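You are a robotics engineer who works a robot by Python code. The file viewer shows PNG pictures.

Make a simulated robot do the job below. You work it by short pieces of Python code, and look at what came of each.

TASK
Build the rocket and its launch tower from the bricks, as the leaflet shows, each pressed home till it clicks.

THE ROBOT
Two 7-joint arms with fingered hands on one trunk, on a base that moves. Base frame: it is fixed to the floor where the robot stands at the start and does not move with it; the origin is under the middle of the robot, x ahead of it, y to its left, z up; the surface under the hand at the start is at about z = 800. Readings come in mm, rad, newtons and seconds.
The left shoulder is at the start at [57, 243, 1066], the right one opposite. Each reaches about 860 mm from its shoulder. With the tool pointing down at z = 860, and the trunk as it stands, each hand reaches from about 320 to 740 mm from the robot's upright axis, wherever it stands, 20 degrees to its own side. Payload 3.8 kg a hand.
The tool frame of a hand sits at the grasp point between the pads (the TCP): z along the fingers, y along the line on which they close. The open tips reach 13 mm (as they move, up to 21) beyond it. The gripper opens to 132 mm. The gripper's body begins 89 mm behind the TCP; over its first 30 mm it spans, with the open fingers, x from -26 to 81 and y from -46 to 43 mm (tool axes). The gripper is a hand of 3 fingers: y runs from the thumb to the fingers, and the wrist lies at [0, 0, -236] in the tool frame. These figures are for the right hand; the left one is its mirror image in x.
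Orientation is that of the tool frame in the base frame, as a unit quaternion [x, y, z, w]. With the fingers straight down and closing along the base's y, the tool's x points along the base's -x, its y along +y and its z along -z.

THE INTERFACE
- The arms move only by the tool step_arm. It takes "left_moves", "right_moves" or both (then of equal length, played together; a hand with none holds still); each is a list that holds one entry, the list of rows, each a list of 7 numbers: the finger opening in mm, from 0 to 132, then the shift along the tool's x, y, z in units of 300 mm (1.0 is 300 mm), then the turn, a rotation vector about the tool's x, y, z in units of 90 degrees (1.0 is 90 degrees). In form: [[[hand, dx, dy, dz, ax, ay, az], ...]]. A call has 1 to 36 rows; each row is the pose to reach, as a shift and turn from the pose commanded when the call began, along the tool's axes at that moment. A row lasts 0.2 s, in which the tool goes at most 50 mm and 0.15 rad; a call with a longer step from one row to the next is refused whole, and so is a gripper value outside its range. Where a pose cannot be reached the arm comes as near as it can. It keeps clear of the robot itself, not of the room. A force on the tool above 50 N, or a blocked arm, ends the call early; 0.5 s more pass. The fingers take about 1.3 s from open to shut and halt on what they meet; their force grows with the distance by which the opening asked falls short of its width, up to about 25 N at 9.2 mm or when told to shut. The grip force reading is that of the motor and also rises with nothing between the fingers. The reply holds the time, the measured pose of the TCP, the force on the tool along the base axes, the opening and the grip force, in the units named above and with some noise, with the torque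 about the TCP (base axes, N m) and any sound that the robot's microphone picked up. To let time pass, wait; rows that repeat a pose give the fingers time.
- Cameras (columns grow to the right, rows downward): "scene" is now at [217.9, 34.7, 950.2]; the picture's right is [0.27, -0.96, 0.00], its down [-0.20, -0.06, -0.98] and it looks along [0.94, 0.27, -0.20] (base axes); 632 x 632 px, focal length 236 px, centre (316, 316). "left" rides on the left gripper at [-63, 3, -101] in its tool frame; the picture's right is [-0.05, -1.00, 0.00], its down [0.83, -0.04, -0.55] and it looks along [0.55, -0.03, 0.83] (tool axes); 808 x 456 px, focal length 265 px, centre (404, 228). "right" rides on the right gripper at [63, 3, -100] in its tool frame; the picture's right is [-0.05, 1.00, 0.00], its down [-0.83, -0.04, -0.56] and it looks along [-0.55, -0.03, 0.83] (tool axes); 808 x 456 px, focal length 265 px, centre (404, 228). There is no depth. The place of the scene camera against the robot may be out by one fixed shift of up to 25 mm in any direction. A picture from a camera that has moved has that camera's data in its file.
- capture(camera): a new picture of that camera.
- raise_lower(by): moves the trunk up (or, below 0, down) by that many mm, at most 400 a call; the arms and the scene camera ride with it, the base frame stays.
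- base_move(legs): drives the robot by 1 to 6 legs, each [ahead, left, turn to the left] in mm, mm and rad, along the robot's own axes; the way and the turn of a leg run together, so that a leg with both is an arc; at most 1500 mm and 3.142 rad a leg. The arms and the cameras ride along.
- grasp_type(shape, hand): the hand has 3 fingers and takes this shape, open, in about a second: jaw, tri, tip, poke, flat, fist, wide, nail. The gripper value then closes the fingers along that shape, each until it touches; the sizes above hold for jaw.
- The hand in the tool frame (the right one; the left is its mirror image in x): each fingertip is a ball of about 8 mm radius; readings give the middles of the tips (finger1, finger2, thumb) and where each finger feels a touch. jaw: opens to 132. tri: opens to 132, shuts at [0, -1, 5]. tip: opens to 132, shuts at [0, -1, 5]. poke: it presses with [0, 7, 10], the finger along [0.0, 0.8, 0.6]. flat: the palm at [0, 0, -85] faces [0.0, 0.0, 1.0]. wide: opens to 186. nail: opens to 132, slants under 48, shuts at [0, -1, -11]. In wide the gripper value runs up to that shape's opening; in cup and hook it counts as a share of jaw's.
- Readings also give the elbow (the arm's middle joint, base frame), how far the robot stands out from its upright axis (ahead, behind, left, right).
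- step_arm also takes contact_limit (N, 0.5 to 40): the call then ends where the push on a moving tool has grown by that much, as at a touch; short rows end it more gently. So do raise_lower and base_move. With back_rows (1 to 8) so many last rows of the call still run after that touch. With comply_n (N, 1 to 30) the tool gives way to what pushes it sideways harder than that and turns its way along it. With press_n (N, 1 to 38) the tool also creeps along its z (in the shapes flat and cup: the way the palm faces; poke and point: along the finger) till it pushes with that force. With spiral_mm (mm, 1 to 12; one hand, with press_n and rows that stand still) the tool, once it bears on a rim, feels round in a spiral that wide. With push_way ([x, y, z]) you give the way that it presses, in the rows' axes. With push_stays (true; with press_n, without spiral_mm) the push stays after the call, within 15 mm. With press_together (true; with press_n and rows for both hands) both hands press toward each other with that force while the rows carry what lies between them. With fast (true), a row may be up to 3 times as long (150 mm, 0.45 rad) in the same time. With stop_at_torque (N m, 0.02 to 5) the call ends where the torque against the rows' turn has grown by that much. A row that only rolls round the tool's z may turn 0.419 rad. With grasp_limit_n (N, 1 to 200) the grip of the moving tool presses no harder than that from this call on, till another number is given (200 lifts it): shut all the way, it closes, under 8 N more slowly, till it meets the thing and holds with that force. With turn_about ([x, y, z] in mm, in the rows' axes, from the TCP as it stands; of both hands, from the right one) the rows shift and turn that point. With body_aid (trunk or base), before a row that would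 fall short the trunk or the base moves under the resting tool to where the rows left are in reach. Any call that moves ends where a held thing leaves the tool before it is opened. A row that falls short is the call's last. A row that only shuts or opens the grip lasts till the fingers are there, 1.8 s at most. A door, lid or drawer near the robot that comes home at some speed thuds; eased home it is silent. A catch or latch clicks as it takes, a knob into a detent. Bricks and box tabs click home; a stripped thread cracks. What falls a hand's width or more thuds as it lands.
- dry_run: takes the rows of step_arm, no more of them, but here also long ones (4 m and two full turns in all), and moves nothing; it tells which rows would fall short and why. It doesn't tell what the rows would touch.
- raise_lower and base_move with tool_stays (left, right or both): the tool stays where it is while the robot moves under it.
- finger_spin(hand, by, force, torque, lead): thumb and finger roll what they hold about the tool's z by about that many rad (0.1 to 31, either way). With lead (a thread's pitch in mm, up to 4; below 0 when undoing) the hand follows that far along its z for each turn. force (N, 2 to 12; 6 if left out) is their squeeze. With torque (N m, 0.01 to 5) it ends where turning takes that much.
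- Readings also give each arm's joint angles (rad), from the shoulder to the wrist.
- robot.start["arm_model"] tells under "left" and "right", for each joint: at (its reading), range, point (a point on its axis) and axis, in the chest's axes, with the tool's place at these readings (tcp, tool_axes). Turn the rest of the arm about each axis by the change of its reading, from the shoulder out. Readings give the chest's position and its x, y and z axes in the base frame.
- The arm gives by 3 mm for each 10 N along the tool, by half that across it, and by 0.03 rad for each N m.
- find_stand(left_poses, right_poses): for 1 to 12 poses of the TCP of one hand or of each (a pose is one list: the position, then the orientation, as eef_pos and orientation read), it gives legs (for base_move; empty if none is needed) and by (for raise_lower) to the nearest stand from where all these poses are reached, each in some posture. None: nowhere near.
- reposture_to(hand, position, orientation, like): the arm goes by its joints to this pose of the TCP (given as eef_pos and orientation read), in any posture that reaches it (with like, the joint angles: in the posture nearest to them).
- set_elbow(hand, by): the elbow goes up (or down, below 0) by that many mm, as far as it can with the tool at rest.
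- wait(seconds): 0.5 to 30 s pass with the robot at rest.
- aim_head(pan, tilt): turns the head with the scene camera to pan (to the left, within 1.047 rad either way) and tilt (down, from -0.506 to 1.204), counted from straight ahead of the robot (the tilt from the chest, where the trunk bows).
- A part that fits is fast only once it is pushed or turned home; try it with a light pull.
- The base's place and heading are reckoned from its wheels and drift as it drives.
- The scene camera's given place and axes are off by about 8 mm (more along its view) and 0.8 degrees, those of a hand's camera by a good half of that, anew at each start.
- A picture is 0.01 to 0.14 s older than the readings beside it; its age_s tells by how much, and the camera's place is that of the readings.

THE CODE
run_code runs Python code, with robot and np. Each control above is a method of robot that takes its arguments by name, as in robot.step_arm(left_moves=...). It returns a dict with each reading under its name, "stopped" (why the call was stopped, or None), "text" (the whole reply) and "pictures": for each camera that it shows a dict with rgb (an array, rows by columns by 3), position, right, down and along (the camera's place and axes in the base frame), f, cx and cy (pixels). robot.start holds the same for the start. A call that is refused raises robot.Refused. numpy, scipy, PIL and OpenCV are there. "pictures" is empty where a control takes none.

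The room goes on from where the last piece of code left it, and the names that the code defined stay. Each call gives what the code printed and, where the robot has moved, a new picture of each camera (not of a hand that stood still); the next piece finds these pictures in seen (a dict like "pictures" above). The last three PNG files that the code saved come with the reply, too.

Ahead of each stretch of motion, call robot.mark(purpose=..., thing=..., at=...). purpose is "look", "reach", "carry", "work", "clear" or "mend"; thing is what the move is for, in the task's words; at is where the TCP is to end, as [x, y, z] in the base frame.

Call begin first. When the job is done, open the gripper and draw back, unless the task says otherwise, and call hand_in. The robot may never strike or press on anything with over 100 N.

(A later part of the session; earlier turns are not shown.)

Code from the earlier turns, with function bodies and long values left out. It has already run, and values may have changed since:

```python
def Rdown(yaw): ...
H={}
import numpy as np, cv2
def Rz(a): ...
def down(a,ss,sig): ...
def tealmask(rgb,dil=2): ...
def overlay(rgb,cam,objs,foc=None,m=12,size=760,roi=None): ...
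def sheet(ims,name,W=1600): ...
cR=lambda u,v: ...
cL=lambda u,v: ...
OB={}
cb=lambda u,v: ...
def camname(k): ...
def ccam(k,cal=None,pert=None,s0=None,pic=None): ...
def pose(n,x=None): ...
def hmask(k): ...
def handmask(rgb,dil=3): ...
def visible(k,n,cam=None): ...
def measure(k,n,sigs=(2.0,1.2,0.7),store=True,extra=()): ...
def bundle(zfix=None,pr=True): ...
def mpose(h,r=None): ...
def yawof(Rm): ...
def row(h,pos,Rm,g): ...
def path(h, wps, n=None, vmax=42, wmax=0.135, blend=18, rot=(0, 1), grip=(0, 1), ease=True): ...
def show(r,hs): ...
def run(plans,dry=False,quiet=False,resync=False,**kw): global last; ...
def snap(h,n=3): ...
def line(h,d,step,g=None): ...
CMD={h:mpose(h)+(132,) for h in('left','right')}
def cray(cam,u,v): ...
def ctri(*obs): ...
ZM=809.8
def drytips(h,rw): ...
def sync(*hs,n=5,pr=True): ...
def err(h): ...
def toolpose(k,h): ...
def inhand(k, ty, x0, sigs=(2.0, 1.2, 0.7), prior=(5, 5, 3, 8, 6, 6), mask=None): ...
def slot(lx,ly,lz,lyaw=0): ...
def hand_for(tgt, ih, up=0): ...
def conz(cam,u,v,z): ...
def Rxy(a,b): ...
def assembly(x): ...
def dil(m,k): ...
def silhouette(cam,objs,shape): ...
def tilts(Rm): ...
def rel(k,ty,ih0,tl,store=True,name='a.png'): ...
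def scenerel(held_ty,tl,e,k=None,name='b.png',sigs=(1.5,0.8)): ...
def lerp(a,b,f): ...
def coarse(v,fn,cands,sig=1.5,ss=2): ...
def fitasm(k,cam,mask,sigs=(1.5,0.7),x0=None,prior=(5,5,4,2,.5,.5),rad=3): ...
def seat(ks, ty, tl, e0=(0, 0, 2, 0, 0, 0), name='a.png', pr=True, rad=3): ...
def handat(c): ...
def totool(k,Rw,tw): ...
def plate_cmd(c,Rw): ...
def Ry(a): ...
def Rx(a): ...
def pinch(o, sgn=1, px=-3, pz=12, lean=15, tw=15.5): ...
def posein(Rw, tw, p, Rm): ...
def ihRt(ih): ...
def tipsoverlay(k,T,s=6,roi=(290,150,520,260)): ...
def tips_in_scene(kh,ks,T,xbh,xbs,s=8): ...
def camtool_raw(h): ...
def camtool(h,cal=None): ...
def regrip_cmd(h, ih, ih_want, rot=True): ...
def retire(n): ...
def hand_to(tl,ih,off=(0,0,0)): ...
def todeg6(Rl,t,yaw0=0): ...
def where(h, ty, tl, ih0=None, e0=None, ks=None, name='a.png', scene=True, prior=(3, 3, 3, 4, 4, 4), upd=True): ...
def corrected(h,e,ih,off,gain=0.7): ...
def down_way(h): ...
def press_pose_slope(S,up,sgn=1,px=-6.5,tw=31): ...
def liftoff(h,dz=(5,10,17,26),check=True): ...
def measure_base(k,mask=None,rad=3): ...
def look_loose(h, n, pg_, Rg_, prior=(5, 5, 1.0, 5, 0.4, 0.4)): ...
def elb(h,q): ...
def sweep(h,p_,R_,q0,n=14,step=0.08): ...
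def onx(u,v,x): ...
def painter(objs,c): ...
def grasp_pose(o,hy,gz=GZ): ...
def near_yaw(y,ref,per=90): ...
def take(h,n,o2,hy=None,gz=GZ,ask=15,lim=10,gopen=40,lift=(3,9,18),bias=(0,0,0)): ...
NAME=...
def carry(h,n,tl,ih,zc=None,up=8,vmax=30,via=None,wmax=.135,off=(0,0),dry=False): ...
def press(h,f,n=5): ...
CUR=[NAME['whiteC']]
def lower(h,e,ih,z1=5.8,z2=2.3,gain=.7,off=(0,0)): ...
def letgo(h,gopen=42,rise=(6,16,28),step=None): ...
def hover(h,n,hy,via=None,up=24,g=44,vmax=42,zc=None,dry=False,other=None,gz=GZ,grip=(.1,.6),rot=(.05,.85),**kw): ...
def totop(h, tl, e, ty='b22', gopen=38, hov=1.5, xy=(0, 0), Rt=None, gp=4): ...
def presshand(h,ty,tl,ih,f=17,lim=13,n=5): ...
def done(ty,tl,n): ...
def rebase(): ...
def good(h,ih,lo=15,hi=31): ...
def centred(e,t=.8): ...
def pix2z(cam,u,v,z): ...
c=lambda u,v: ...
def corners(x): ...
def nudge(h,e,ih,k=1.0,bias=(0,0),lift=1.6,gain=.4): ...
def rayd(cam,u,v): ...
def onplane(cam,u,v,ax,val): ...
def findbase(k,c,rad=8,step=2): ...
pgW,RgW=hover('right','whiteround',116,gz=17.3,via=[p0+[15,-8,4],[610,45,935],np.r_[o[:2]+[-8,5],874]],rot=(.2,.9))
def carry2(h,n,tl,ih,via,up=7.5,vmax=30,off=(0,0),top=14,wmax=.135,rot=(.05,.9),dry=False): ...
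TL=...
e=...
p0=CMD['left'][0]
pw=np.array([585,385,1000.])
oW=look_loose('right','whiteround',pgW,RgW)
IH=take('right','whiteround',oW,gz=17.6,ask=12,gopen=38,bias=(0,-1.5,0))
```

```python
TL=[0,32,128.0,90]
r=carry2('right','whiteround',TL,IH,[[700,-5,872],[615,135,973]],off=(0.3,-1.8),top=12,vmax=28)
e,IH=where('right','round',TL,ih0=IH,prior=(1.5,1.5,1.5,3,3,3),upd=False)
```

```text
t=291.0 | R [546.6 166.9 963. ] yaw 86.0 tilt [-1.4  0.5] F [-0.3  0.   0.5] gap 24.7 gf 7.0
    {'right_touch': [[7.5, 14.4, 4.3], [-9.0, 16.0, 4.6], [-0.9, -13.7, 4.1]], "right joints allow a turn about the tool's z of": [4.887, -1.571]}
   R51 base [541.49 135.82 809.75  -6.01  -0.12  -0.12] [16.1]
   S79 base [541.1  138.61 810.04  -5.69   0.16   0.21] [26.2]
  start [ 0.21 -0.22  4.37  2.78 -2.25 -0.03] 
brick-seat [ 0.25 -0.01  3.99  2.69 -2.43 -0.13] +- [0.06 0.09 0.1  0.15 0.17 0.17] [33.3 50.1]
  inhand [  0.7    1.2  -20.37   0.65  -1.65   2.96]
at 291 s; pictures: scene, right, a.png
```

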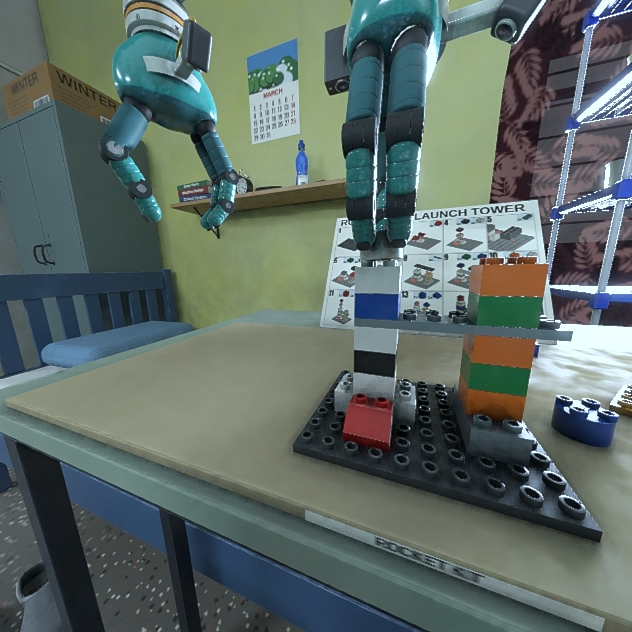

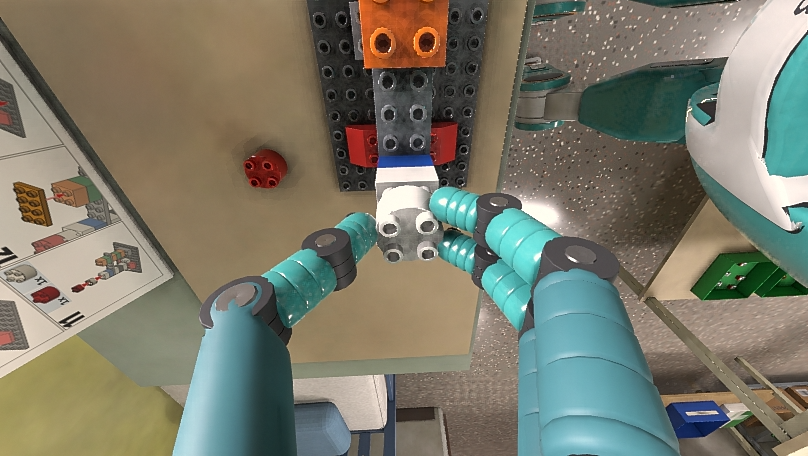

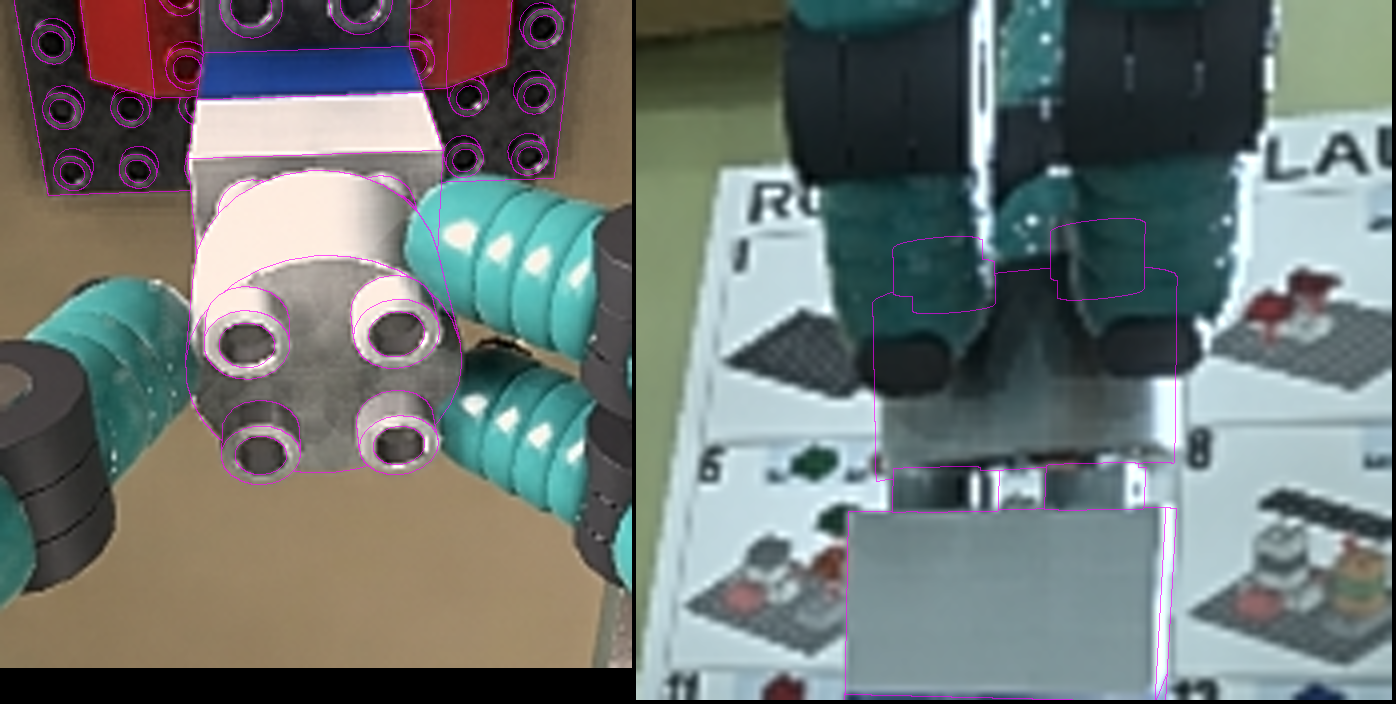

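```python
e1=e.copy();e1[2]+=0.5
w=corrected('right',e1,IH,(0,0,4.9),.7);w2=corrected('right',e1,IH,(0,0,2.6),.7)
r=run({'right':[w,w2]})
e,IH=where('right','round',TL,ih0=IH,prior=(1.5,1.5,1.5,3,3,3),upd=False)
```

```text
t=291.7 | R [547.3 167.4 961.5] yaw 83.0 tilt [-0.9  2.4] F [ 0.6 -0.4  1.5] gap 25.0 gf 7.4
    {'right_touch': [[7.0, 14.5, 4.0], [-8.5, 15.3, 4.9], [-1.7, -13.9, 4.0]], "right joints allow a turn about the tool's z of": [4.887, -1.571]}
   R52 base [543.49 134.95 810.77  -6.22  -0.17  -0.2 ] [16.2]
   S80 base [542.03 137.88 810.01  -6.05   0.1    0.15] [26.2]
  start [-0.03  0.59  2.8   0.2   0.23  0.06] 
brick-seat [-0.1   0.4   3.11  0.29  0.33  0.23] +- [0.06 0.08 0.09 0.16 0.18 0.17] [34.3 50.4]
  inhand [  0.45   1.44 -19.53   1.05  -1.14   2.11]
at 292 s; pictures: scene, right, a.png
```

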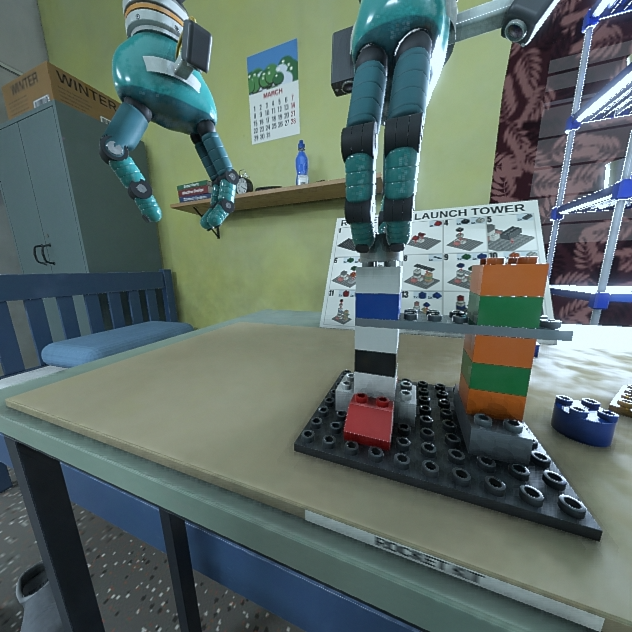

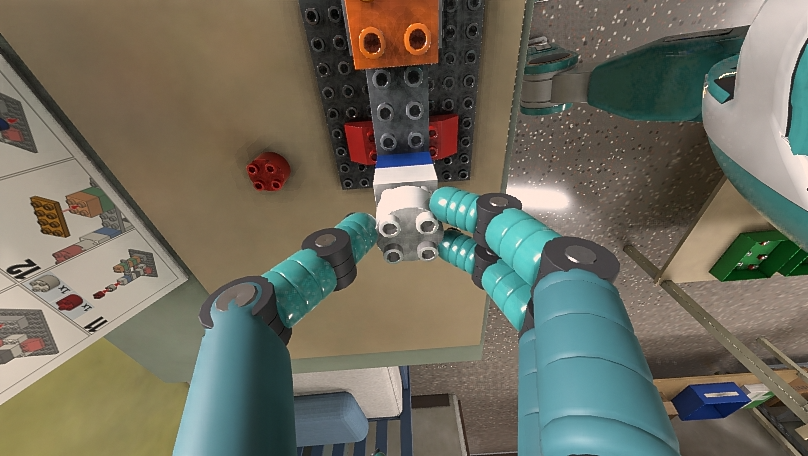

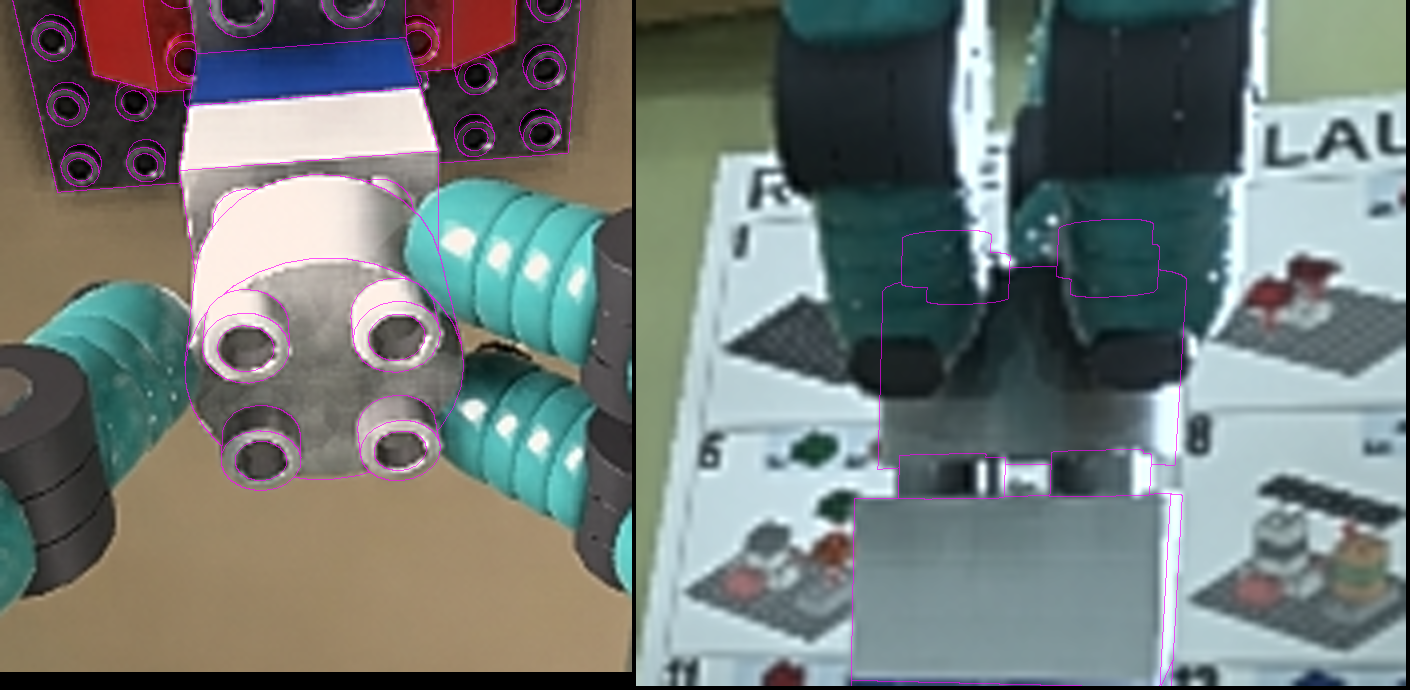

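```python
OB['base']['x'][[0,1,3]]=[542.03,137.88,-6.05]
e,IH=presshand('right','round',TL,IH,f=16,lim=14,n=5)
```

```text
t=292.9 | R [547.9 165.3 954.7] yaw 83.1 tilt [-0.7  2.6] F [ 0.6 -1.7 12.6] gap 25.5 gf 14.2
    {'left_mean force': [0.02, 0.39, 0.03], 'right_mean force': [0.49, -1.17, 8.92], 'right_touch': [[7.9, 13.8, 3.7], [-9.6, 15.7, 3.2], [-1.3, -14.2, 3.7]], "right joints allow a turn about the tool's z of": [4.887, -1.571], 'heard': 'click'}
sync right shift [-1.01  0.65 -5.75] [-5.1  6.9  2.3] | meas-cmd [ 1.01 -0.65  5.75] [ 5.1 -6.9 -2.3]
   R53 base [542.45 134.94 809.49  -6.27  -0.21  -0.1 ] [16.]
   S81 base [542.01 137.86 809.98  -6.03   0.1    0.17] [26.5]
  start [ 0.1   1.11 -1.11  0.39  1.51 -0.55] 
brick-seat [ 0.01  0.95 -1.05  0.49  1.21 -0.36] +- [0.07 0.09 0.05 0.15 0.19 0.19] [33.8 37.3]
  inhand [  1.02   1.44 -18.29   1.22  -1.59   1.42]
at 293 s; pictures: scene, right, a.png
```

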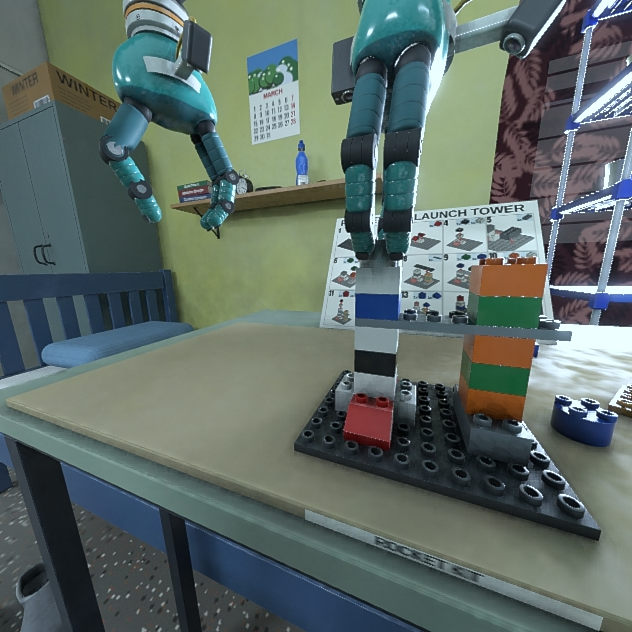

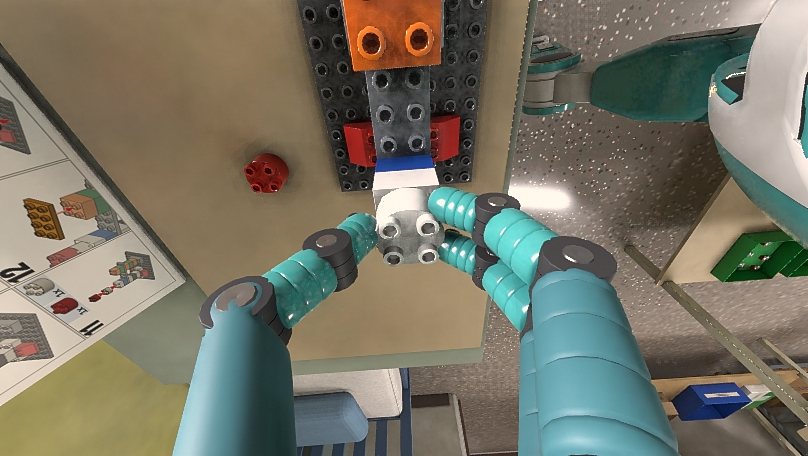

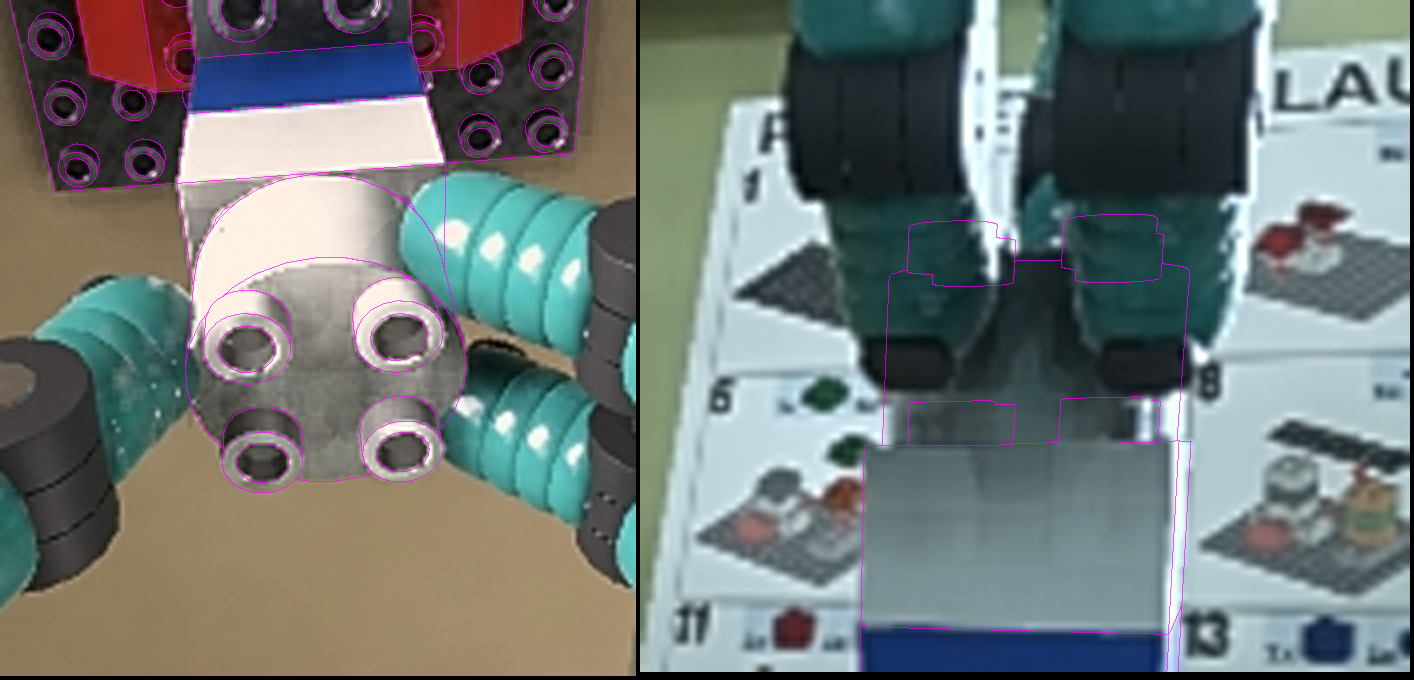

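```python
done('round',TL,'whiteround')
r=letgo('right',rise=(7,18,29));rebase()
p0=CMD['right'][0];o=OB['redround']['x']
pg,Rg=hover('right','redround',-8,gz=15.5,via=[p0+[15,1,3],[625,172,975],np.r_[o[:2]+[-3,0],885]],rot=(.05,.9))
o2=look_loose('right','redround',pg,Rg);print(o2)
```

```text
t=294.4 | R [546.5 165.8 982.2] yaw 83.1 tilt [-1.1  2.4] F [ 0.7 -0.7 -0.3] gap 43.4 gf 0.1
    {"right joints allow a turn about the tool's z of": [4.712, -1.571]}
S82 base [542.09 137.94 810.03  -5.99   0.14   0.07] [27.1]
t=297.8 | R [673.5 177.2 850.3] yaw -8.3 tilt [-0.1 -0.2] F [-0.3  0.2  0.4] gap 44.7 gf 0.1
    {"right joints allow a turn about the tool's z of": [3.142, -2.793]}
R54 redround offset in brick axes [-1.51 -1.14 -0.14  0.23] [0.07 0.02 0.12 0.1 ] [10.6]
[671.92 176.15 809.66  -7.85]
at 298 s; pictures: scene, right, a.png
```

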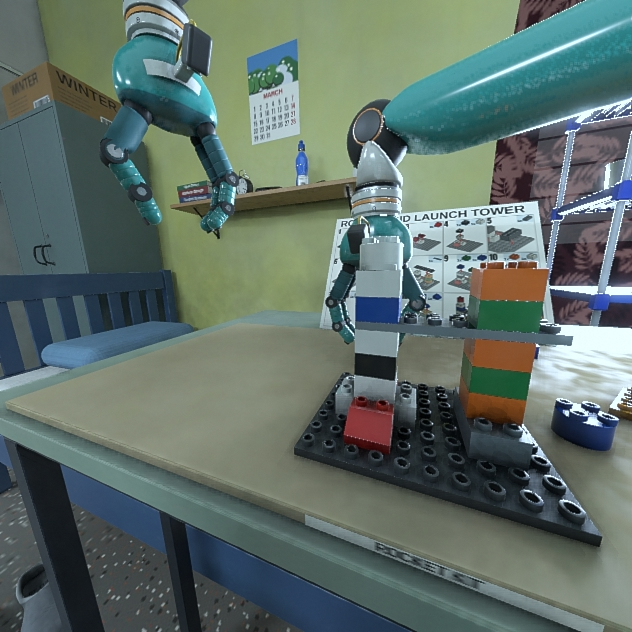

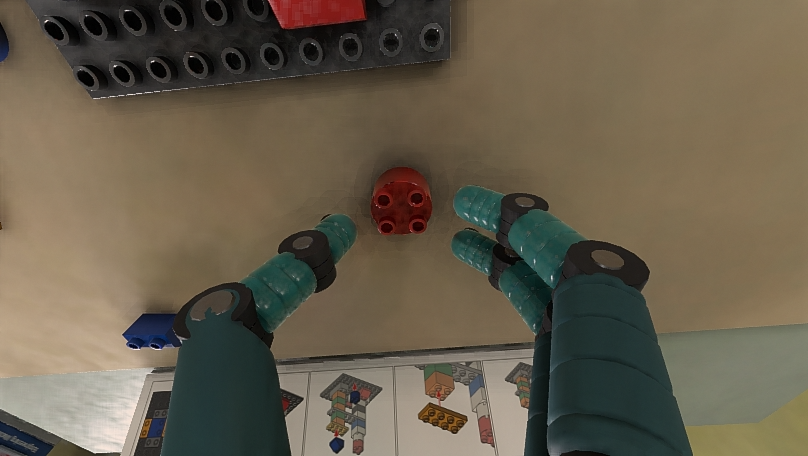

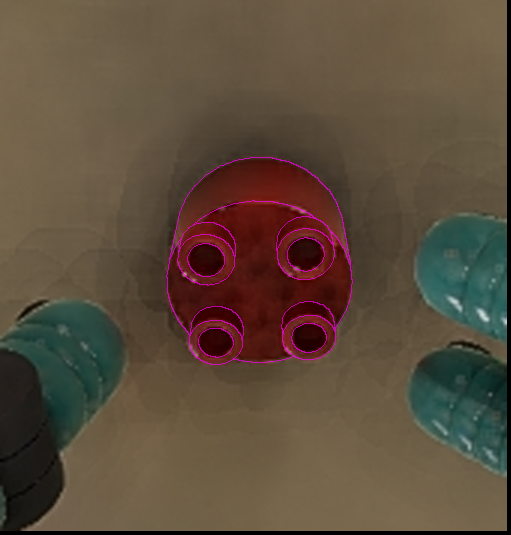

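```python
IH=take('right','redround',o2,gz=15.6,ask=12,gopen=38,bias=(0,-1.5,0))
if good('right',IH):
    TL=[0,32,147.2,0]
    r=carry2('right','redround',TL,IH,[[669,176,885],[618,172,992]],off=(-0.3,-0.6),up=9.5,top=12,vmax=28)
    e,IH=where('right','round',TL,ih0=IH,prior=(1.5,1.5,1.5,3,3,3),upd=False)
```

```text
t=300.0 | R [671.7 175.  825.3] yaw -7.8 tilt [-0.1 -0.2] F [ 0.2 -0.5 -0.1] gap 24.6 gf 9.9
    {'left_mean force': [0.19, -0.03, -0.33], 'right_mean force': [0.1, 0.1, 0.08], 'right_touch': [[8.2, 14.9, 5.2], [-9.3, 16.1, 5.0], [-0.8, -13.0, 4.0]], "right joints allow a turn about the tool's z of": [3.142, -2.793]}
t=301.1 | R [671.8 175.4 843.3] yaw -7.8 tilt [-0.  -0.1] F [ 0.6 -0.6  0.5] gap 24.5 gf 10.2
    {'right_touch': [[8.0, 15.0, 5.0], [-9.6, 16.0, 4.8], [-0.4, -12.8, 3.7]], "right joints allow a turn about the tool's z of": [3.142, -2.793]}
[[12.1, 20.1, 5.0], [-12.4, 20.2, 6.2], [-0.1, -19.9, 4.2]]
inhand [  0.33   2.35 -14.72  -0.01  -0.86  -0.79] [0.09 0.06 0.1  0.1  0.15 0.13] [11.6]
t=304.1 | R [543.7 166.2 981.5] yaw -6.1 tilt [-0.8  0.8] F [-0.3 -0.3  0.3] gap 24.5 gf 9.6
    {'right_touch': [[7.7, 14.9, 4.0], [-10.0, 15.8, 5.3], [-0.9, -13.4, 4.1]], "right joints allow a turn about the tool's z of": [3.142, -3.142]}
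   R56 base [541.29 136.58 811.7   -6.2   -0.14  -0.02] [17.6]
   S83 base [541.87 137.91 810.06  -5.96   0.16   0.18] [27.5]
  start [0.23 1.09 9.64 0.18 0.44 0.17] 
brick-seat [0.19 1.12 9.62 0.2  0.48 0.3 ] +- [0.07 0.06 0.08 0.1  0.14 0.12] [19.6 37.3]
  inhand [  0.42   2.54 -14.89   0.12  -0.28  -0.44]
at 304 s; pictures: scene, right, a.png
```

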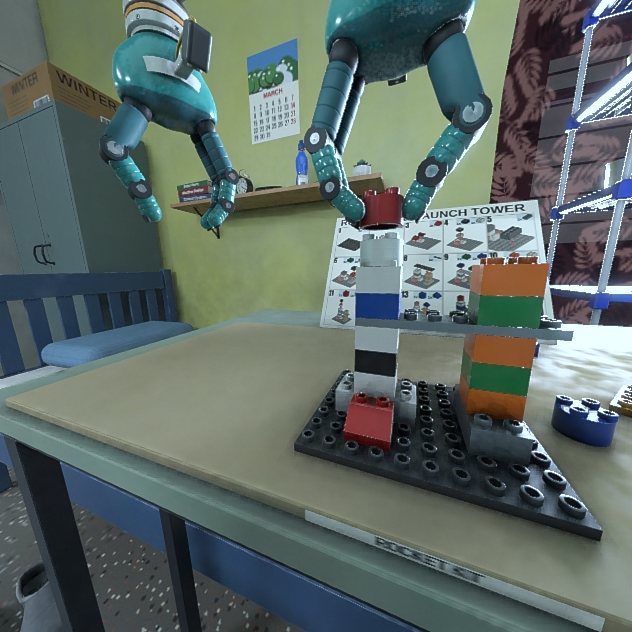

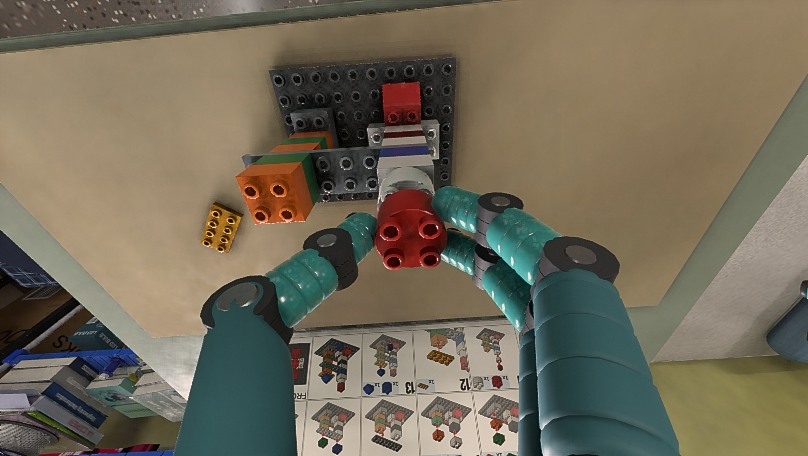

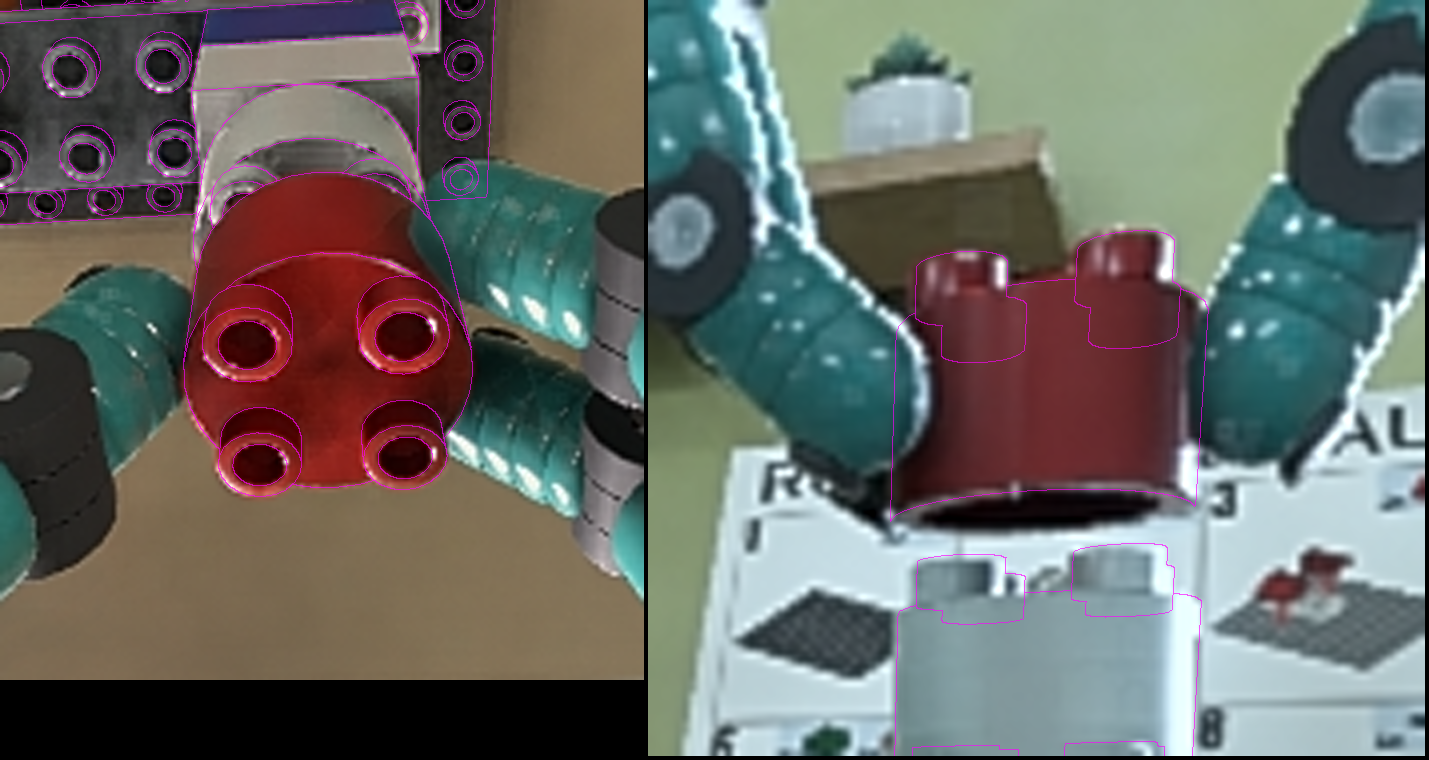

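```python
r=lower('right',e,IH,z1=6.5,z2=2.8,off=(-0.1,0.25),gain=.4)
e,IH=where('right','round',TL,ih0=IH,prior=(1.5,1.5,1.5,3,3,3),upd=False)
if centred(e,.65): e,IH=presshand('right','round',TL,IH,f=16,lim=14,n=6)
```

```text
t=305.0 | R [543.5 166.3 974.8] yaw -6.1 tilt [-0.8  0.8] F [-0.9  0.   2. ] gap 24.5 gf 10.5
    {'right_touch': [[7.8, 15.0, 5.1], [-9.7, 15.8, 5.1], [-1.0, -13.3, 4.0]], "right joints allow a turn about the tool's z of": [3.142, -3.142]}
   R57 base [539.61 136.65 809.98  -6.16  -0.08  -0.04] [18.3]
   S84 base [541.21 137.56 810.04  -5.95   0.14   0.19] [26.6]
  start [0.16 0.37 3.1  0.31 0.74 0.41] 
brick-seat [0.04 0.41 3.2  0.38 0.82 0.48] +- [0.06 0.05 0.06 0.1  0.13 0.11] [19.6 36.1]
  inhand [  0.29   2.64 -14.65   0.36   0.03  -0.32]
t=306.4 | R [543.8 165.5 969.2] yaw -6.2 tilt [-0.4  0.9] F [-1.9 -2.4 14.6] gap 25.7 gf 13.4
    {'left_mean force': [0.15, -0.1, -0.09], 'right_mean force': [-0.91, -1.09, 10.29], 'right_touch': [[8.2, 15.6, 3.8], [-9.6, 16.4, 4.9], [-2.0, -14.1, 4.5]], "right joints allow a turn about the tool's z of": [3.142, -3.142], 'heard': 'click'}
sync right shift [ 0.69 -0.03 -6.45] [-3.4  2.5 -1.4] | meas-cmd [-0.69  0.03  6.45] [ 3.4 -2.5  1.4]
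   R58 base [540.54 135.52 808.94  -6.15  -0.16   0.15] [17.9]
   S85 base [541.33 137.75 810.02  -5.87   0.16   0.13] [26.6]
  start [ 0.62  0.33 -0.84  0.41  0.99 -0.51] 
brick-seat [ 0.45  0.36 -0.58  0.34  1.01 -0.55] +- [0.05 0.05 0.05 0.09 0.13 0.1 ] [18.4 27.4]
  inhand [  0.65   2.36 -12.94   0.34  -0.07  -1.05]
at 306 s; pictures: scene, right, a.png
```

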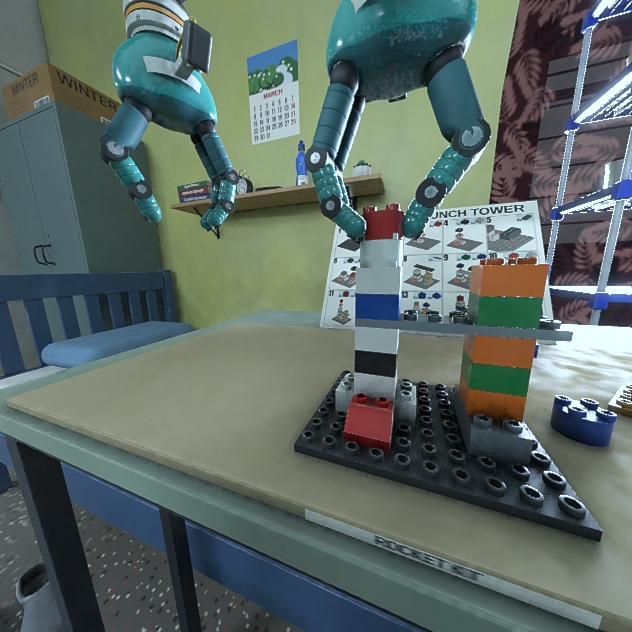

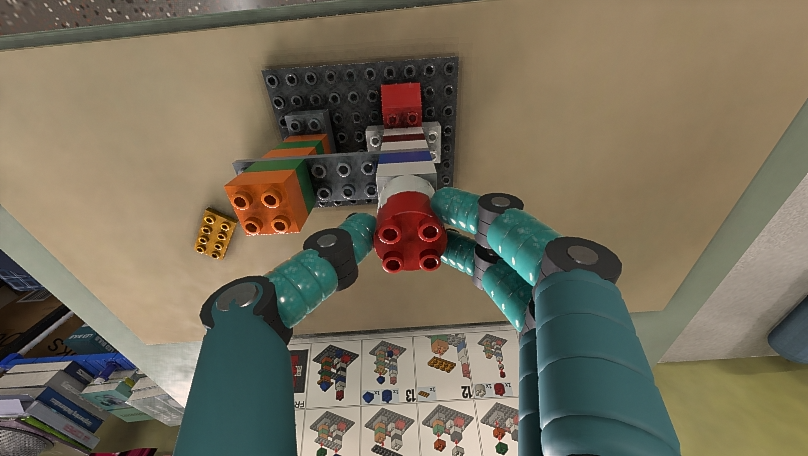

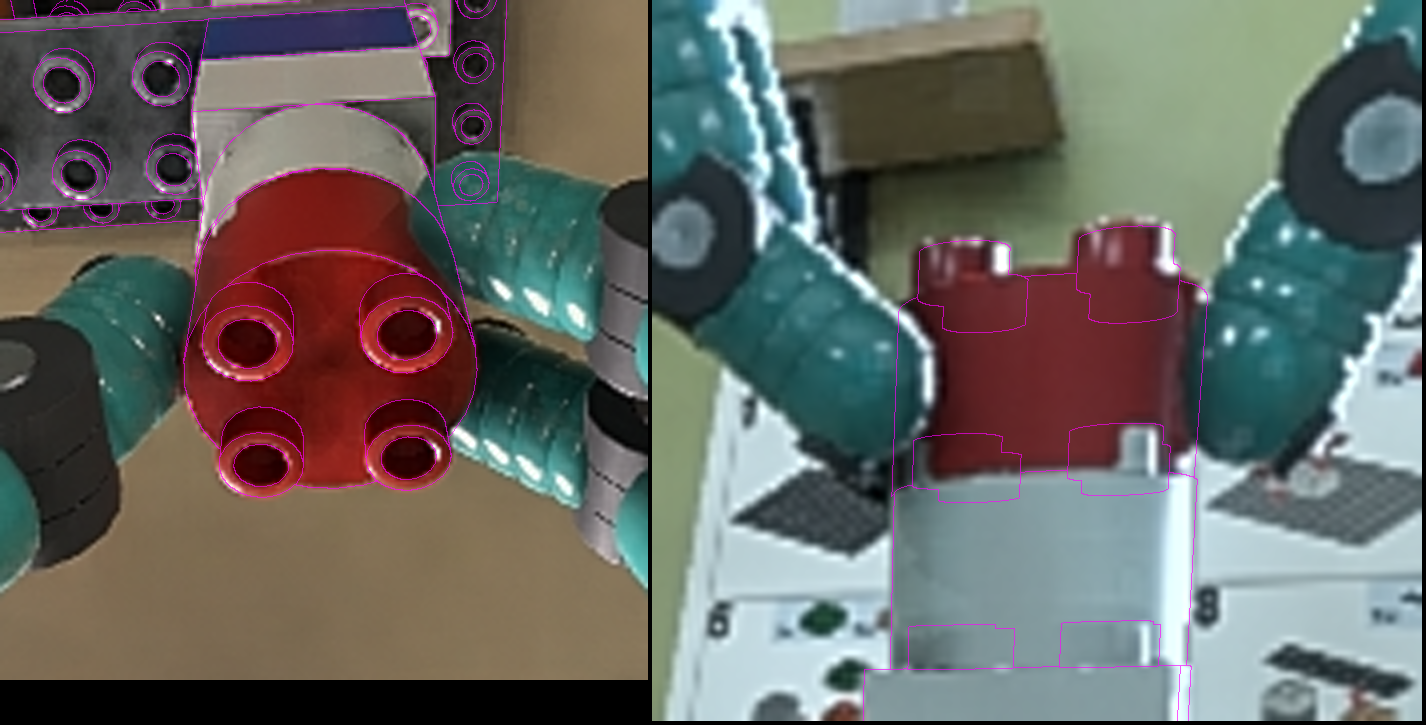

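```python
done('round',TL,'redround')
r=letgo('right',rise=(7,20,35));rebase()
oy=OB['yellow']['x'];CUR[0]=NAME['yellow']
robot.mark(purpose='reach',thing=NAME['yellow'],at=(oy[:3]-[0,0,3]).tolist())
r=robot.grasp_type(shape='nail',hand='right');last=r
CMD['right']=(CMD['right'][0],CMD['right'][1],r['right_finger_gap']);sync('right')
p0=CMD['right'][0]
pl=path('right',([p0+[20,-12,6],[612,60,995],oy[:3]+[0,3,75],oy[:3]+[0,0,26]],Rdown(oy[3]),42),vmax=42,blend=18,rot=(.2,.9),grip=(0,.5))
rr=run({'right':pl+[(oy[:3]-[0,0,3],Rdown(oy[3]),42)]},dry=True)
if 'every row' in rr['text']:
    r=run({'right':pl},grasp_limit_n=200)
    o2=look_loose('right','yellow',None,None);print(o2)
```

```text
t=307.9 | R [ 544.6  165.5 1001.9] yaw -6.1 tilt [-0.8  0.8] F [-0.3 -0.6 -0.6] gap 42.5 gf 0.1
    {"right joints allow a turn about the tool's z of": [3.142, -3.142]}
S86 base [541.27 137.71 810.    -5.82   0.24   0.25] [27.2]
sync right shift [ 0.06 -0.03 -0.05] [-0.3 -0.2  1.2] | meas-cmd [ 0.05  0.45 -1.05] [2.1 3.8 2.2]
DRY every row is in reach
right fingertips at the last pose, as now bent (base frame): [[654.0, -1.0, 801.0], [672.0, -16.0, 801.0], [564.0, -115.0, 802.0]]
t=311.3 | R [613.9 -61.3 836. ] yaw -42.9 tilt [-0.2 -0.2] F [-0.3  0.1 -0.2] gap 39.9 gf 0.0
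    {"right joints allow a turn about the tool's z of": [2.618, -3.316]}
R59 yellow offset in brick axes [-0.79 -1.23 -0.25 -0.09] [0.03 0.01 0.06 0.03] [22.1]
[612.72 -62.04 809.54 -43.12]
at 311 s; pictures: scene, right, a.png
```

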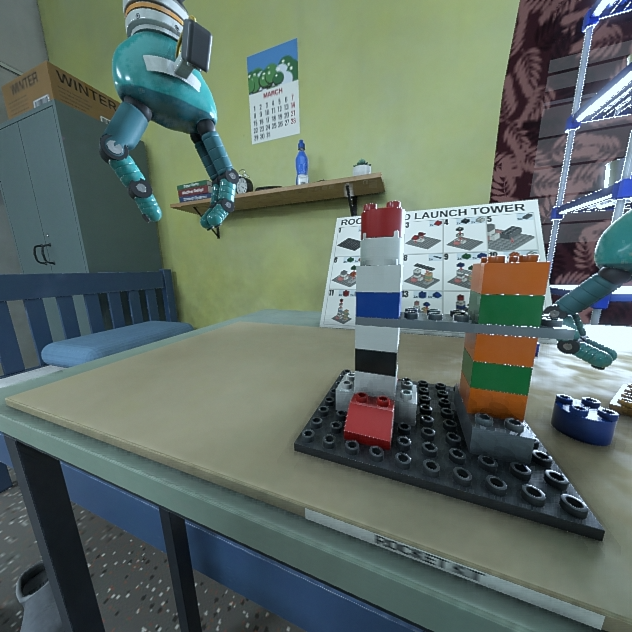

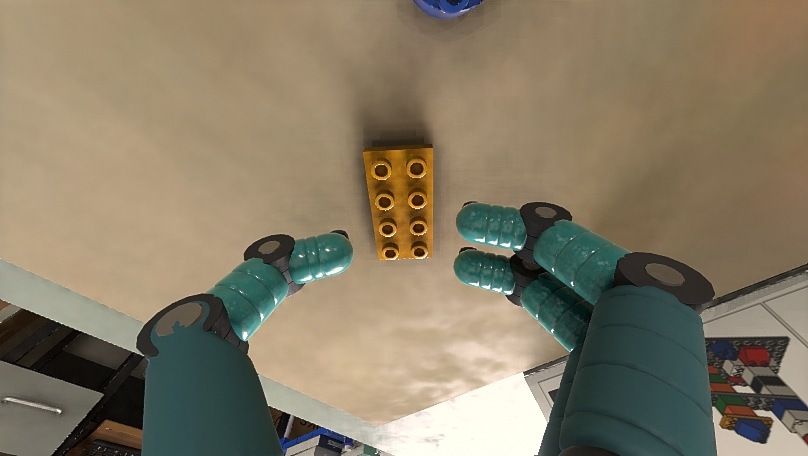

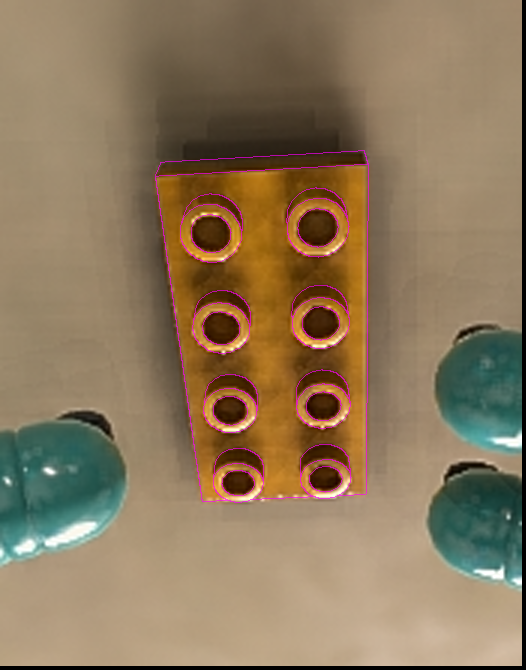

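```python
o2[2]=ZM;pgY=o2[:3]+Rz(o2[3])@[0,0.7,0]+[0,0,-1.0];RgY=Rdown(o2[3])
r=run({'right':path('right',([pgY],RgY,40),vmax=12)})
r=run({'right':[(pgY-[0,0,2],RgY,40)]*3},press_n=3);sync('right')
p0,R0,g=CMD['right']
if last.get('right_touch') is not None and last['right_eef_pos'][2]<808.5:
    r=run({'right':[(p0,R0,10)]*2},press_n=3,grasp_limit_n=5);sync('right');print(last['right_fingertips'])
    k=snap('right');ih0=posein(Rz(o2[3]),o2[:3],*mpose('right'));IH,sd,rs,sc=inhand(k,'p24',ih0,sigs=(2.5,1.5,.7),prior=(3,3,3,6,6,3));print(ih0,IH,sd,rs)
    if last['right_finger_gap']>20 and all(t is not None for t in last['right_touch']):
        p0,R0,g=CMD['right'];retire('yellow')
        robot.mark(purpose='carry',thing=NAME['yellow'],at=(p0+[0,0,22]).tolist())
        r=run({'right':[(p0+[0,0,z],R0,10) for z in (6,14,22)]});print(last['right_fingertips'])
        k=snap('right');IH,sd,rs,sc=inhand(k,'p24',IH-[0,0,3,0,0,0],sigs=(2.5,1.5,.7),prior=(3,3,3,6,6,6));print(IH,sd,rs)
    sheet([overlay(H[k]['rgb'],*sc[:2],m=70,size=900)],'a.png')
```

```text
t=312.6 | R [614.5 -61.5 809.8] yaw -42.9 tilt [-0.2 -0.2] F [-0.6  0.   0.4] gap 39.2 gf 0.0
    {"right joints allow a turn about the tool's z of": [2.618, -3.316]}
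t=313.3 | R [614.8 -60.5 806.3] yaw -42.9 tilt [ 0.1 -0.1] F [-0.3 -0.2  2.7] gap 39.2 gf 0.0
    {'left_mean force': [0.08, 0.06, -0.05], 'right_mean force': [0.12, 0.46, 2.32], 'right_touch': [[11.8, 24.3, -3.3], [-11.4, 24.0, -2.8], None], "right joints allow a turn about the tool's z of": [2.618, -3.316]}
sync right shift [-0.73 -0.68 -1.65] [ 2.6  1.2 -3.7] | meas-cmd [0.73 0.68 1.65] [-2.6 -1.2  3.7]
t=314.2 | R [615.5 -60.5 805.2] yaw -42.9 tilt [ 0.  -0.3] F [0.9 0.2 2.7] gap 28.9 gf 4.9
    {'left_mean force': [-0.1, 0.02, 0.1], 'right_mean force': [0.73, 0.32, 3.73], 'right_touch': [[12.2, 16.2, -7.1], [-10.3, 17.3, -7.4], [0.5, -17.2, -9.0]], "right joints allow a turn about the tool's z of": [2.618, -3.316]}
sync right shift [-1.51 -0.7  -0.56] [ 4.7  0.8 -4.3] | meas-cmd [1.51 0.7  0.56] [-4.7 -0.8  4.3]
[[11.5, 21.7, -11.3], [-12.1, 20.9, -10.6], [-0.4, -23.5, -13.4]]
[-0.97 -3.04  4.59 -0.19  0.17  0.19] [-0.3  -0.82  4.57 -0.25  0.16 -0.1 ] [0.05 0.02 0.06 0.03 0.1  0.06] [26.]
t=315.3 | R [614.  -60.6 825.6] yaw -42.9 tilt [-0.2 -0.2] F [ 0.1  0.7 -0.9] gap 26.0 gf 4.8
    {'right_touch': [[12.0, 14.0, -7.8], [-12.3, 14.3, -7.8], [-0.6, -17.0, -4.1]], "right joints allow a turn about the tool's z of": [2.618, -3.316]}
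[[11.5, 19.4, -10.9], [-12.4, 20.4, -10.8], [0.6, -23.1, -11.8]]
[-0.08 -0.93  1.92  0.01  4.36 -0.05] [0.05 0.02 0.06 0.03 0.09 0.06] [22.9]
at 315 s; pictures: scene, right, a.png
```

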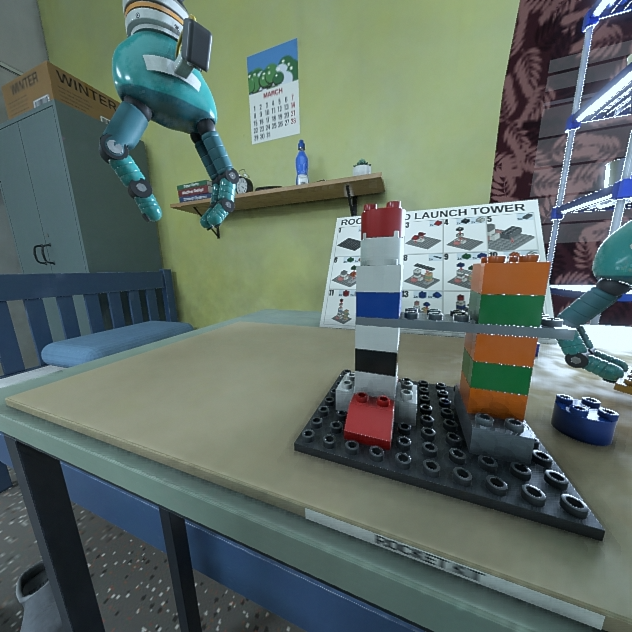

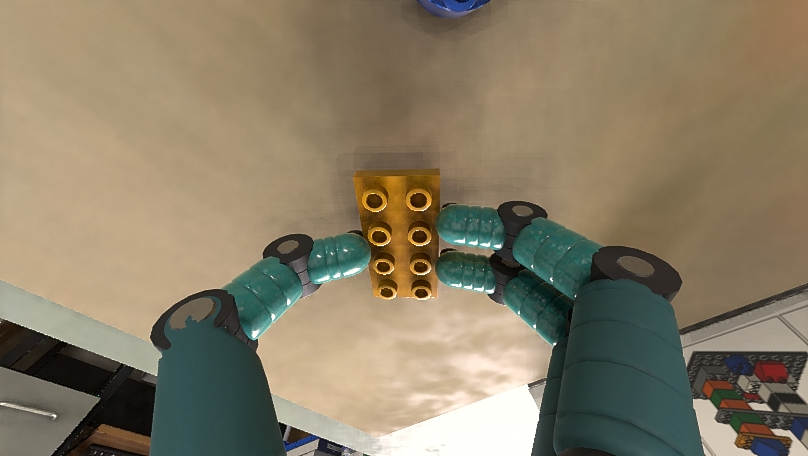

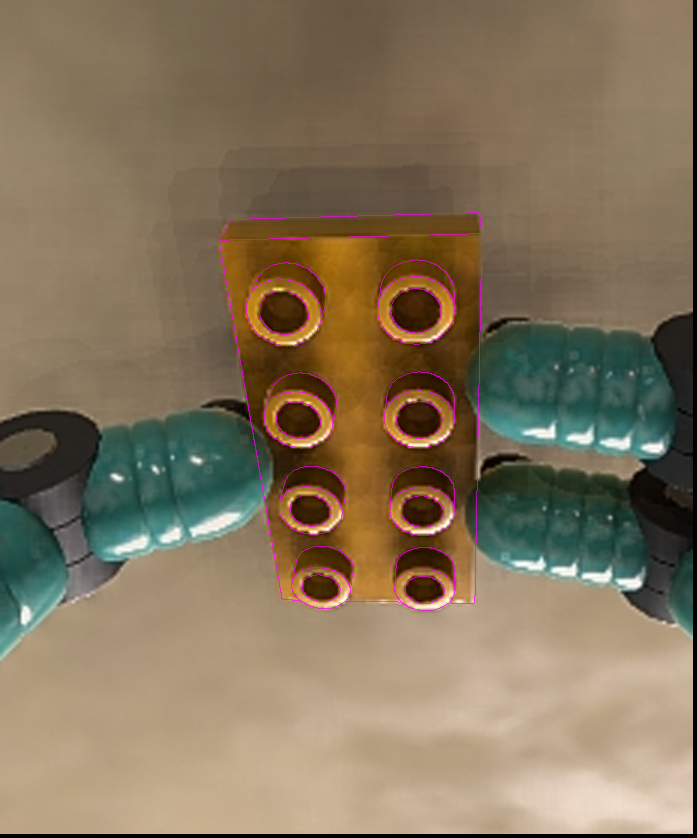

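```python
r=robot.wait(seconds=1.5);last=r;print(r['right_finger_gap'],r['right_grasp_force'],r.get('right_touch'),r['right_fingertips'])
k=snap('right');IH2,sd,rs,sc=inhand(k,'p24',IH,sigs=(2.5,1.5,.7),prior=(3,3,3,6,6,6));print(IH2,IH2-IH,rs)
```

```text
26.0 4.6 [[12.7, 14.0, -8.3], [-12.7, 13.7, -7.5], [-0.1, -17.9, -3.5]] [[11.5, 19.4, -10.9], [-12.4, 20.4, -10.8], [0.6, -23.1, -11.8]]
[-0.06 -0.93  1.9   0.01  4.35 -0.06] [ 0.02 -0.   -0.02  0.   -0.01 -0.01] [23.3]
at 317 s; pictures: scene
```

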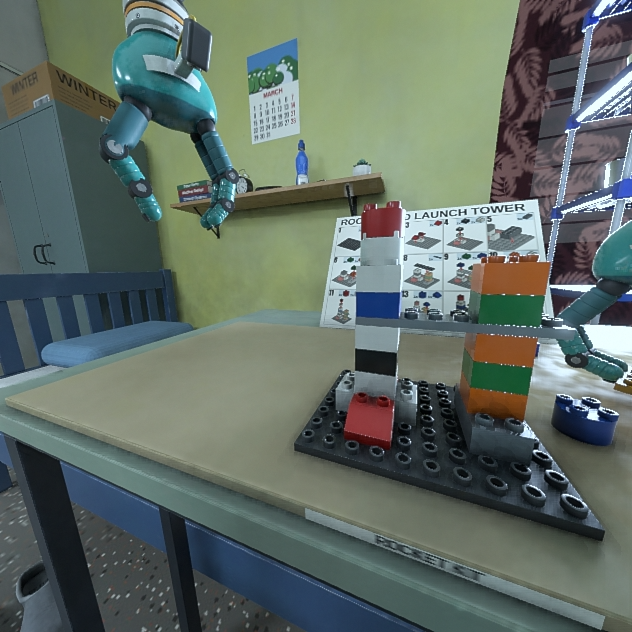

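```python
IH=IH2;TL=[0,-48,128.0,-90]
r=carry2('right','yellow',TL,IH,[[611,-56,866],[572,18,955]],off=(0,-0.6),up=9.5,top=10,vmax=24)
e,IH=where('right','p24',TL,ih0=IH,prior=(1.5,1.5,1.5,3,3,3),upd=False)
```

```text
t=320.0 | R [536.4  89.9 945.8] yaw -95.7 tilt [-4.3  0.6] F [ 0.4 -0.5 -0.3] gap 26.0 gf 4.9
    {'right_touch': [[12.0, 14.2, -7.7], [-10.7, 14.4, -8.2], [-0.2, -17.3, -3.5]], "right joints allow a turn about the tool's z of": [1.396, -4.712]}
   R63 base [542.67 137.49 810.51  -6.06   0.24   0.16] [17.3]
   S87 base [541.3  137.66 810.03  -5.88   0.22   0.23] [27.7]
  start [-1.34 -0.16  8.01  0.54 -0.13  0.33] 
brick-seat [-1.32  0.1   8.27  0.47  0.19  0.39] +- [0.02 0.04 0.04 0.04 0.06 0.1 ] [22.7 39.7]
  inhand [ 0.01 -0.9   1.43  0.13  3.77  0.13]
at 320 s; pictures: scene, right, a.png
```

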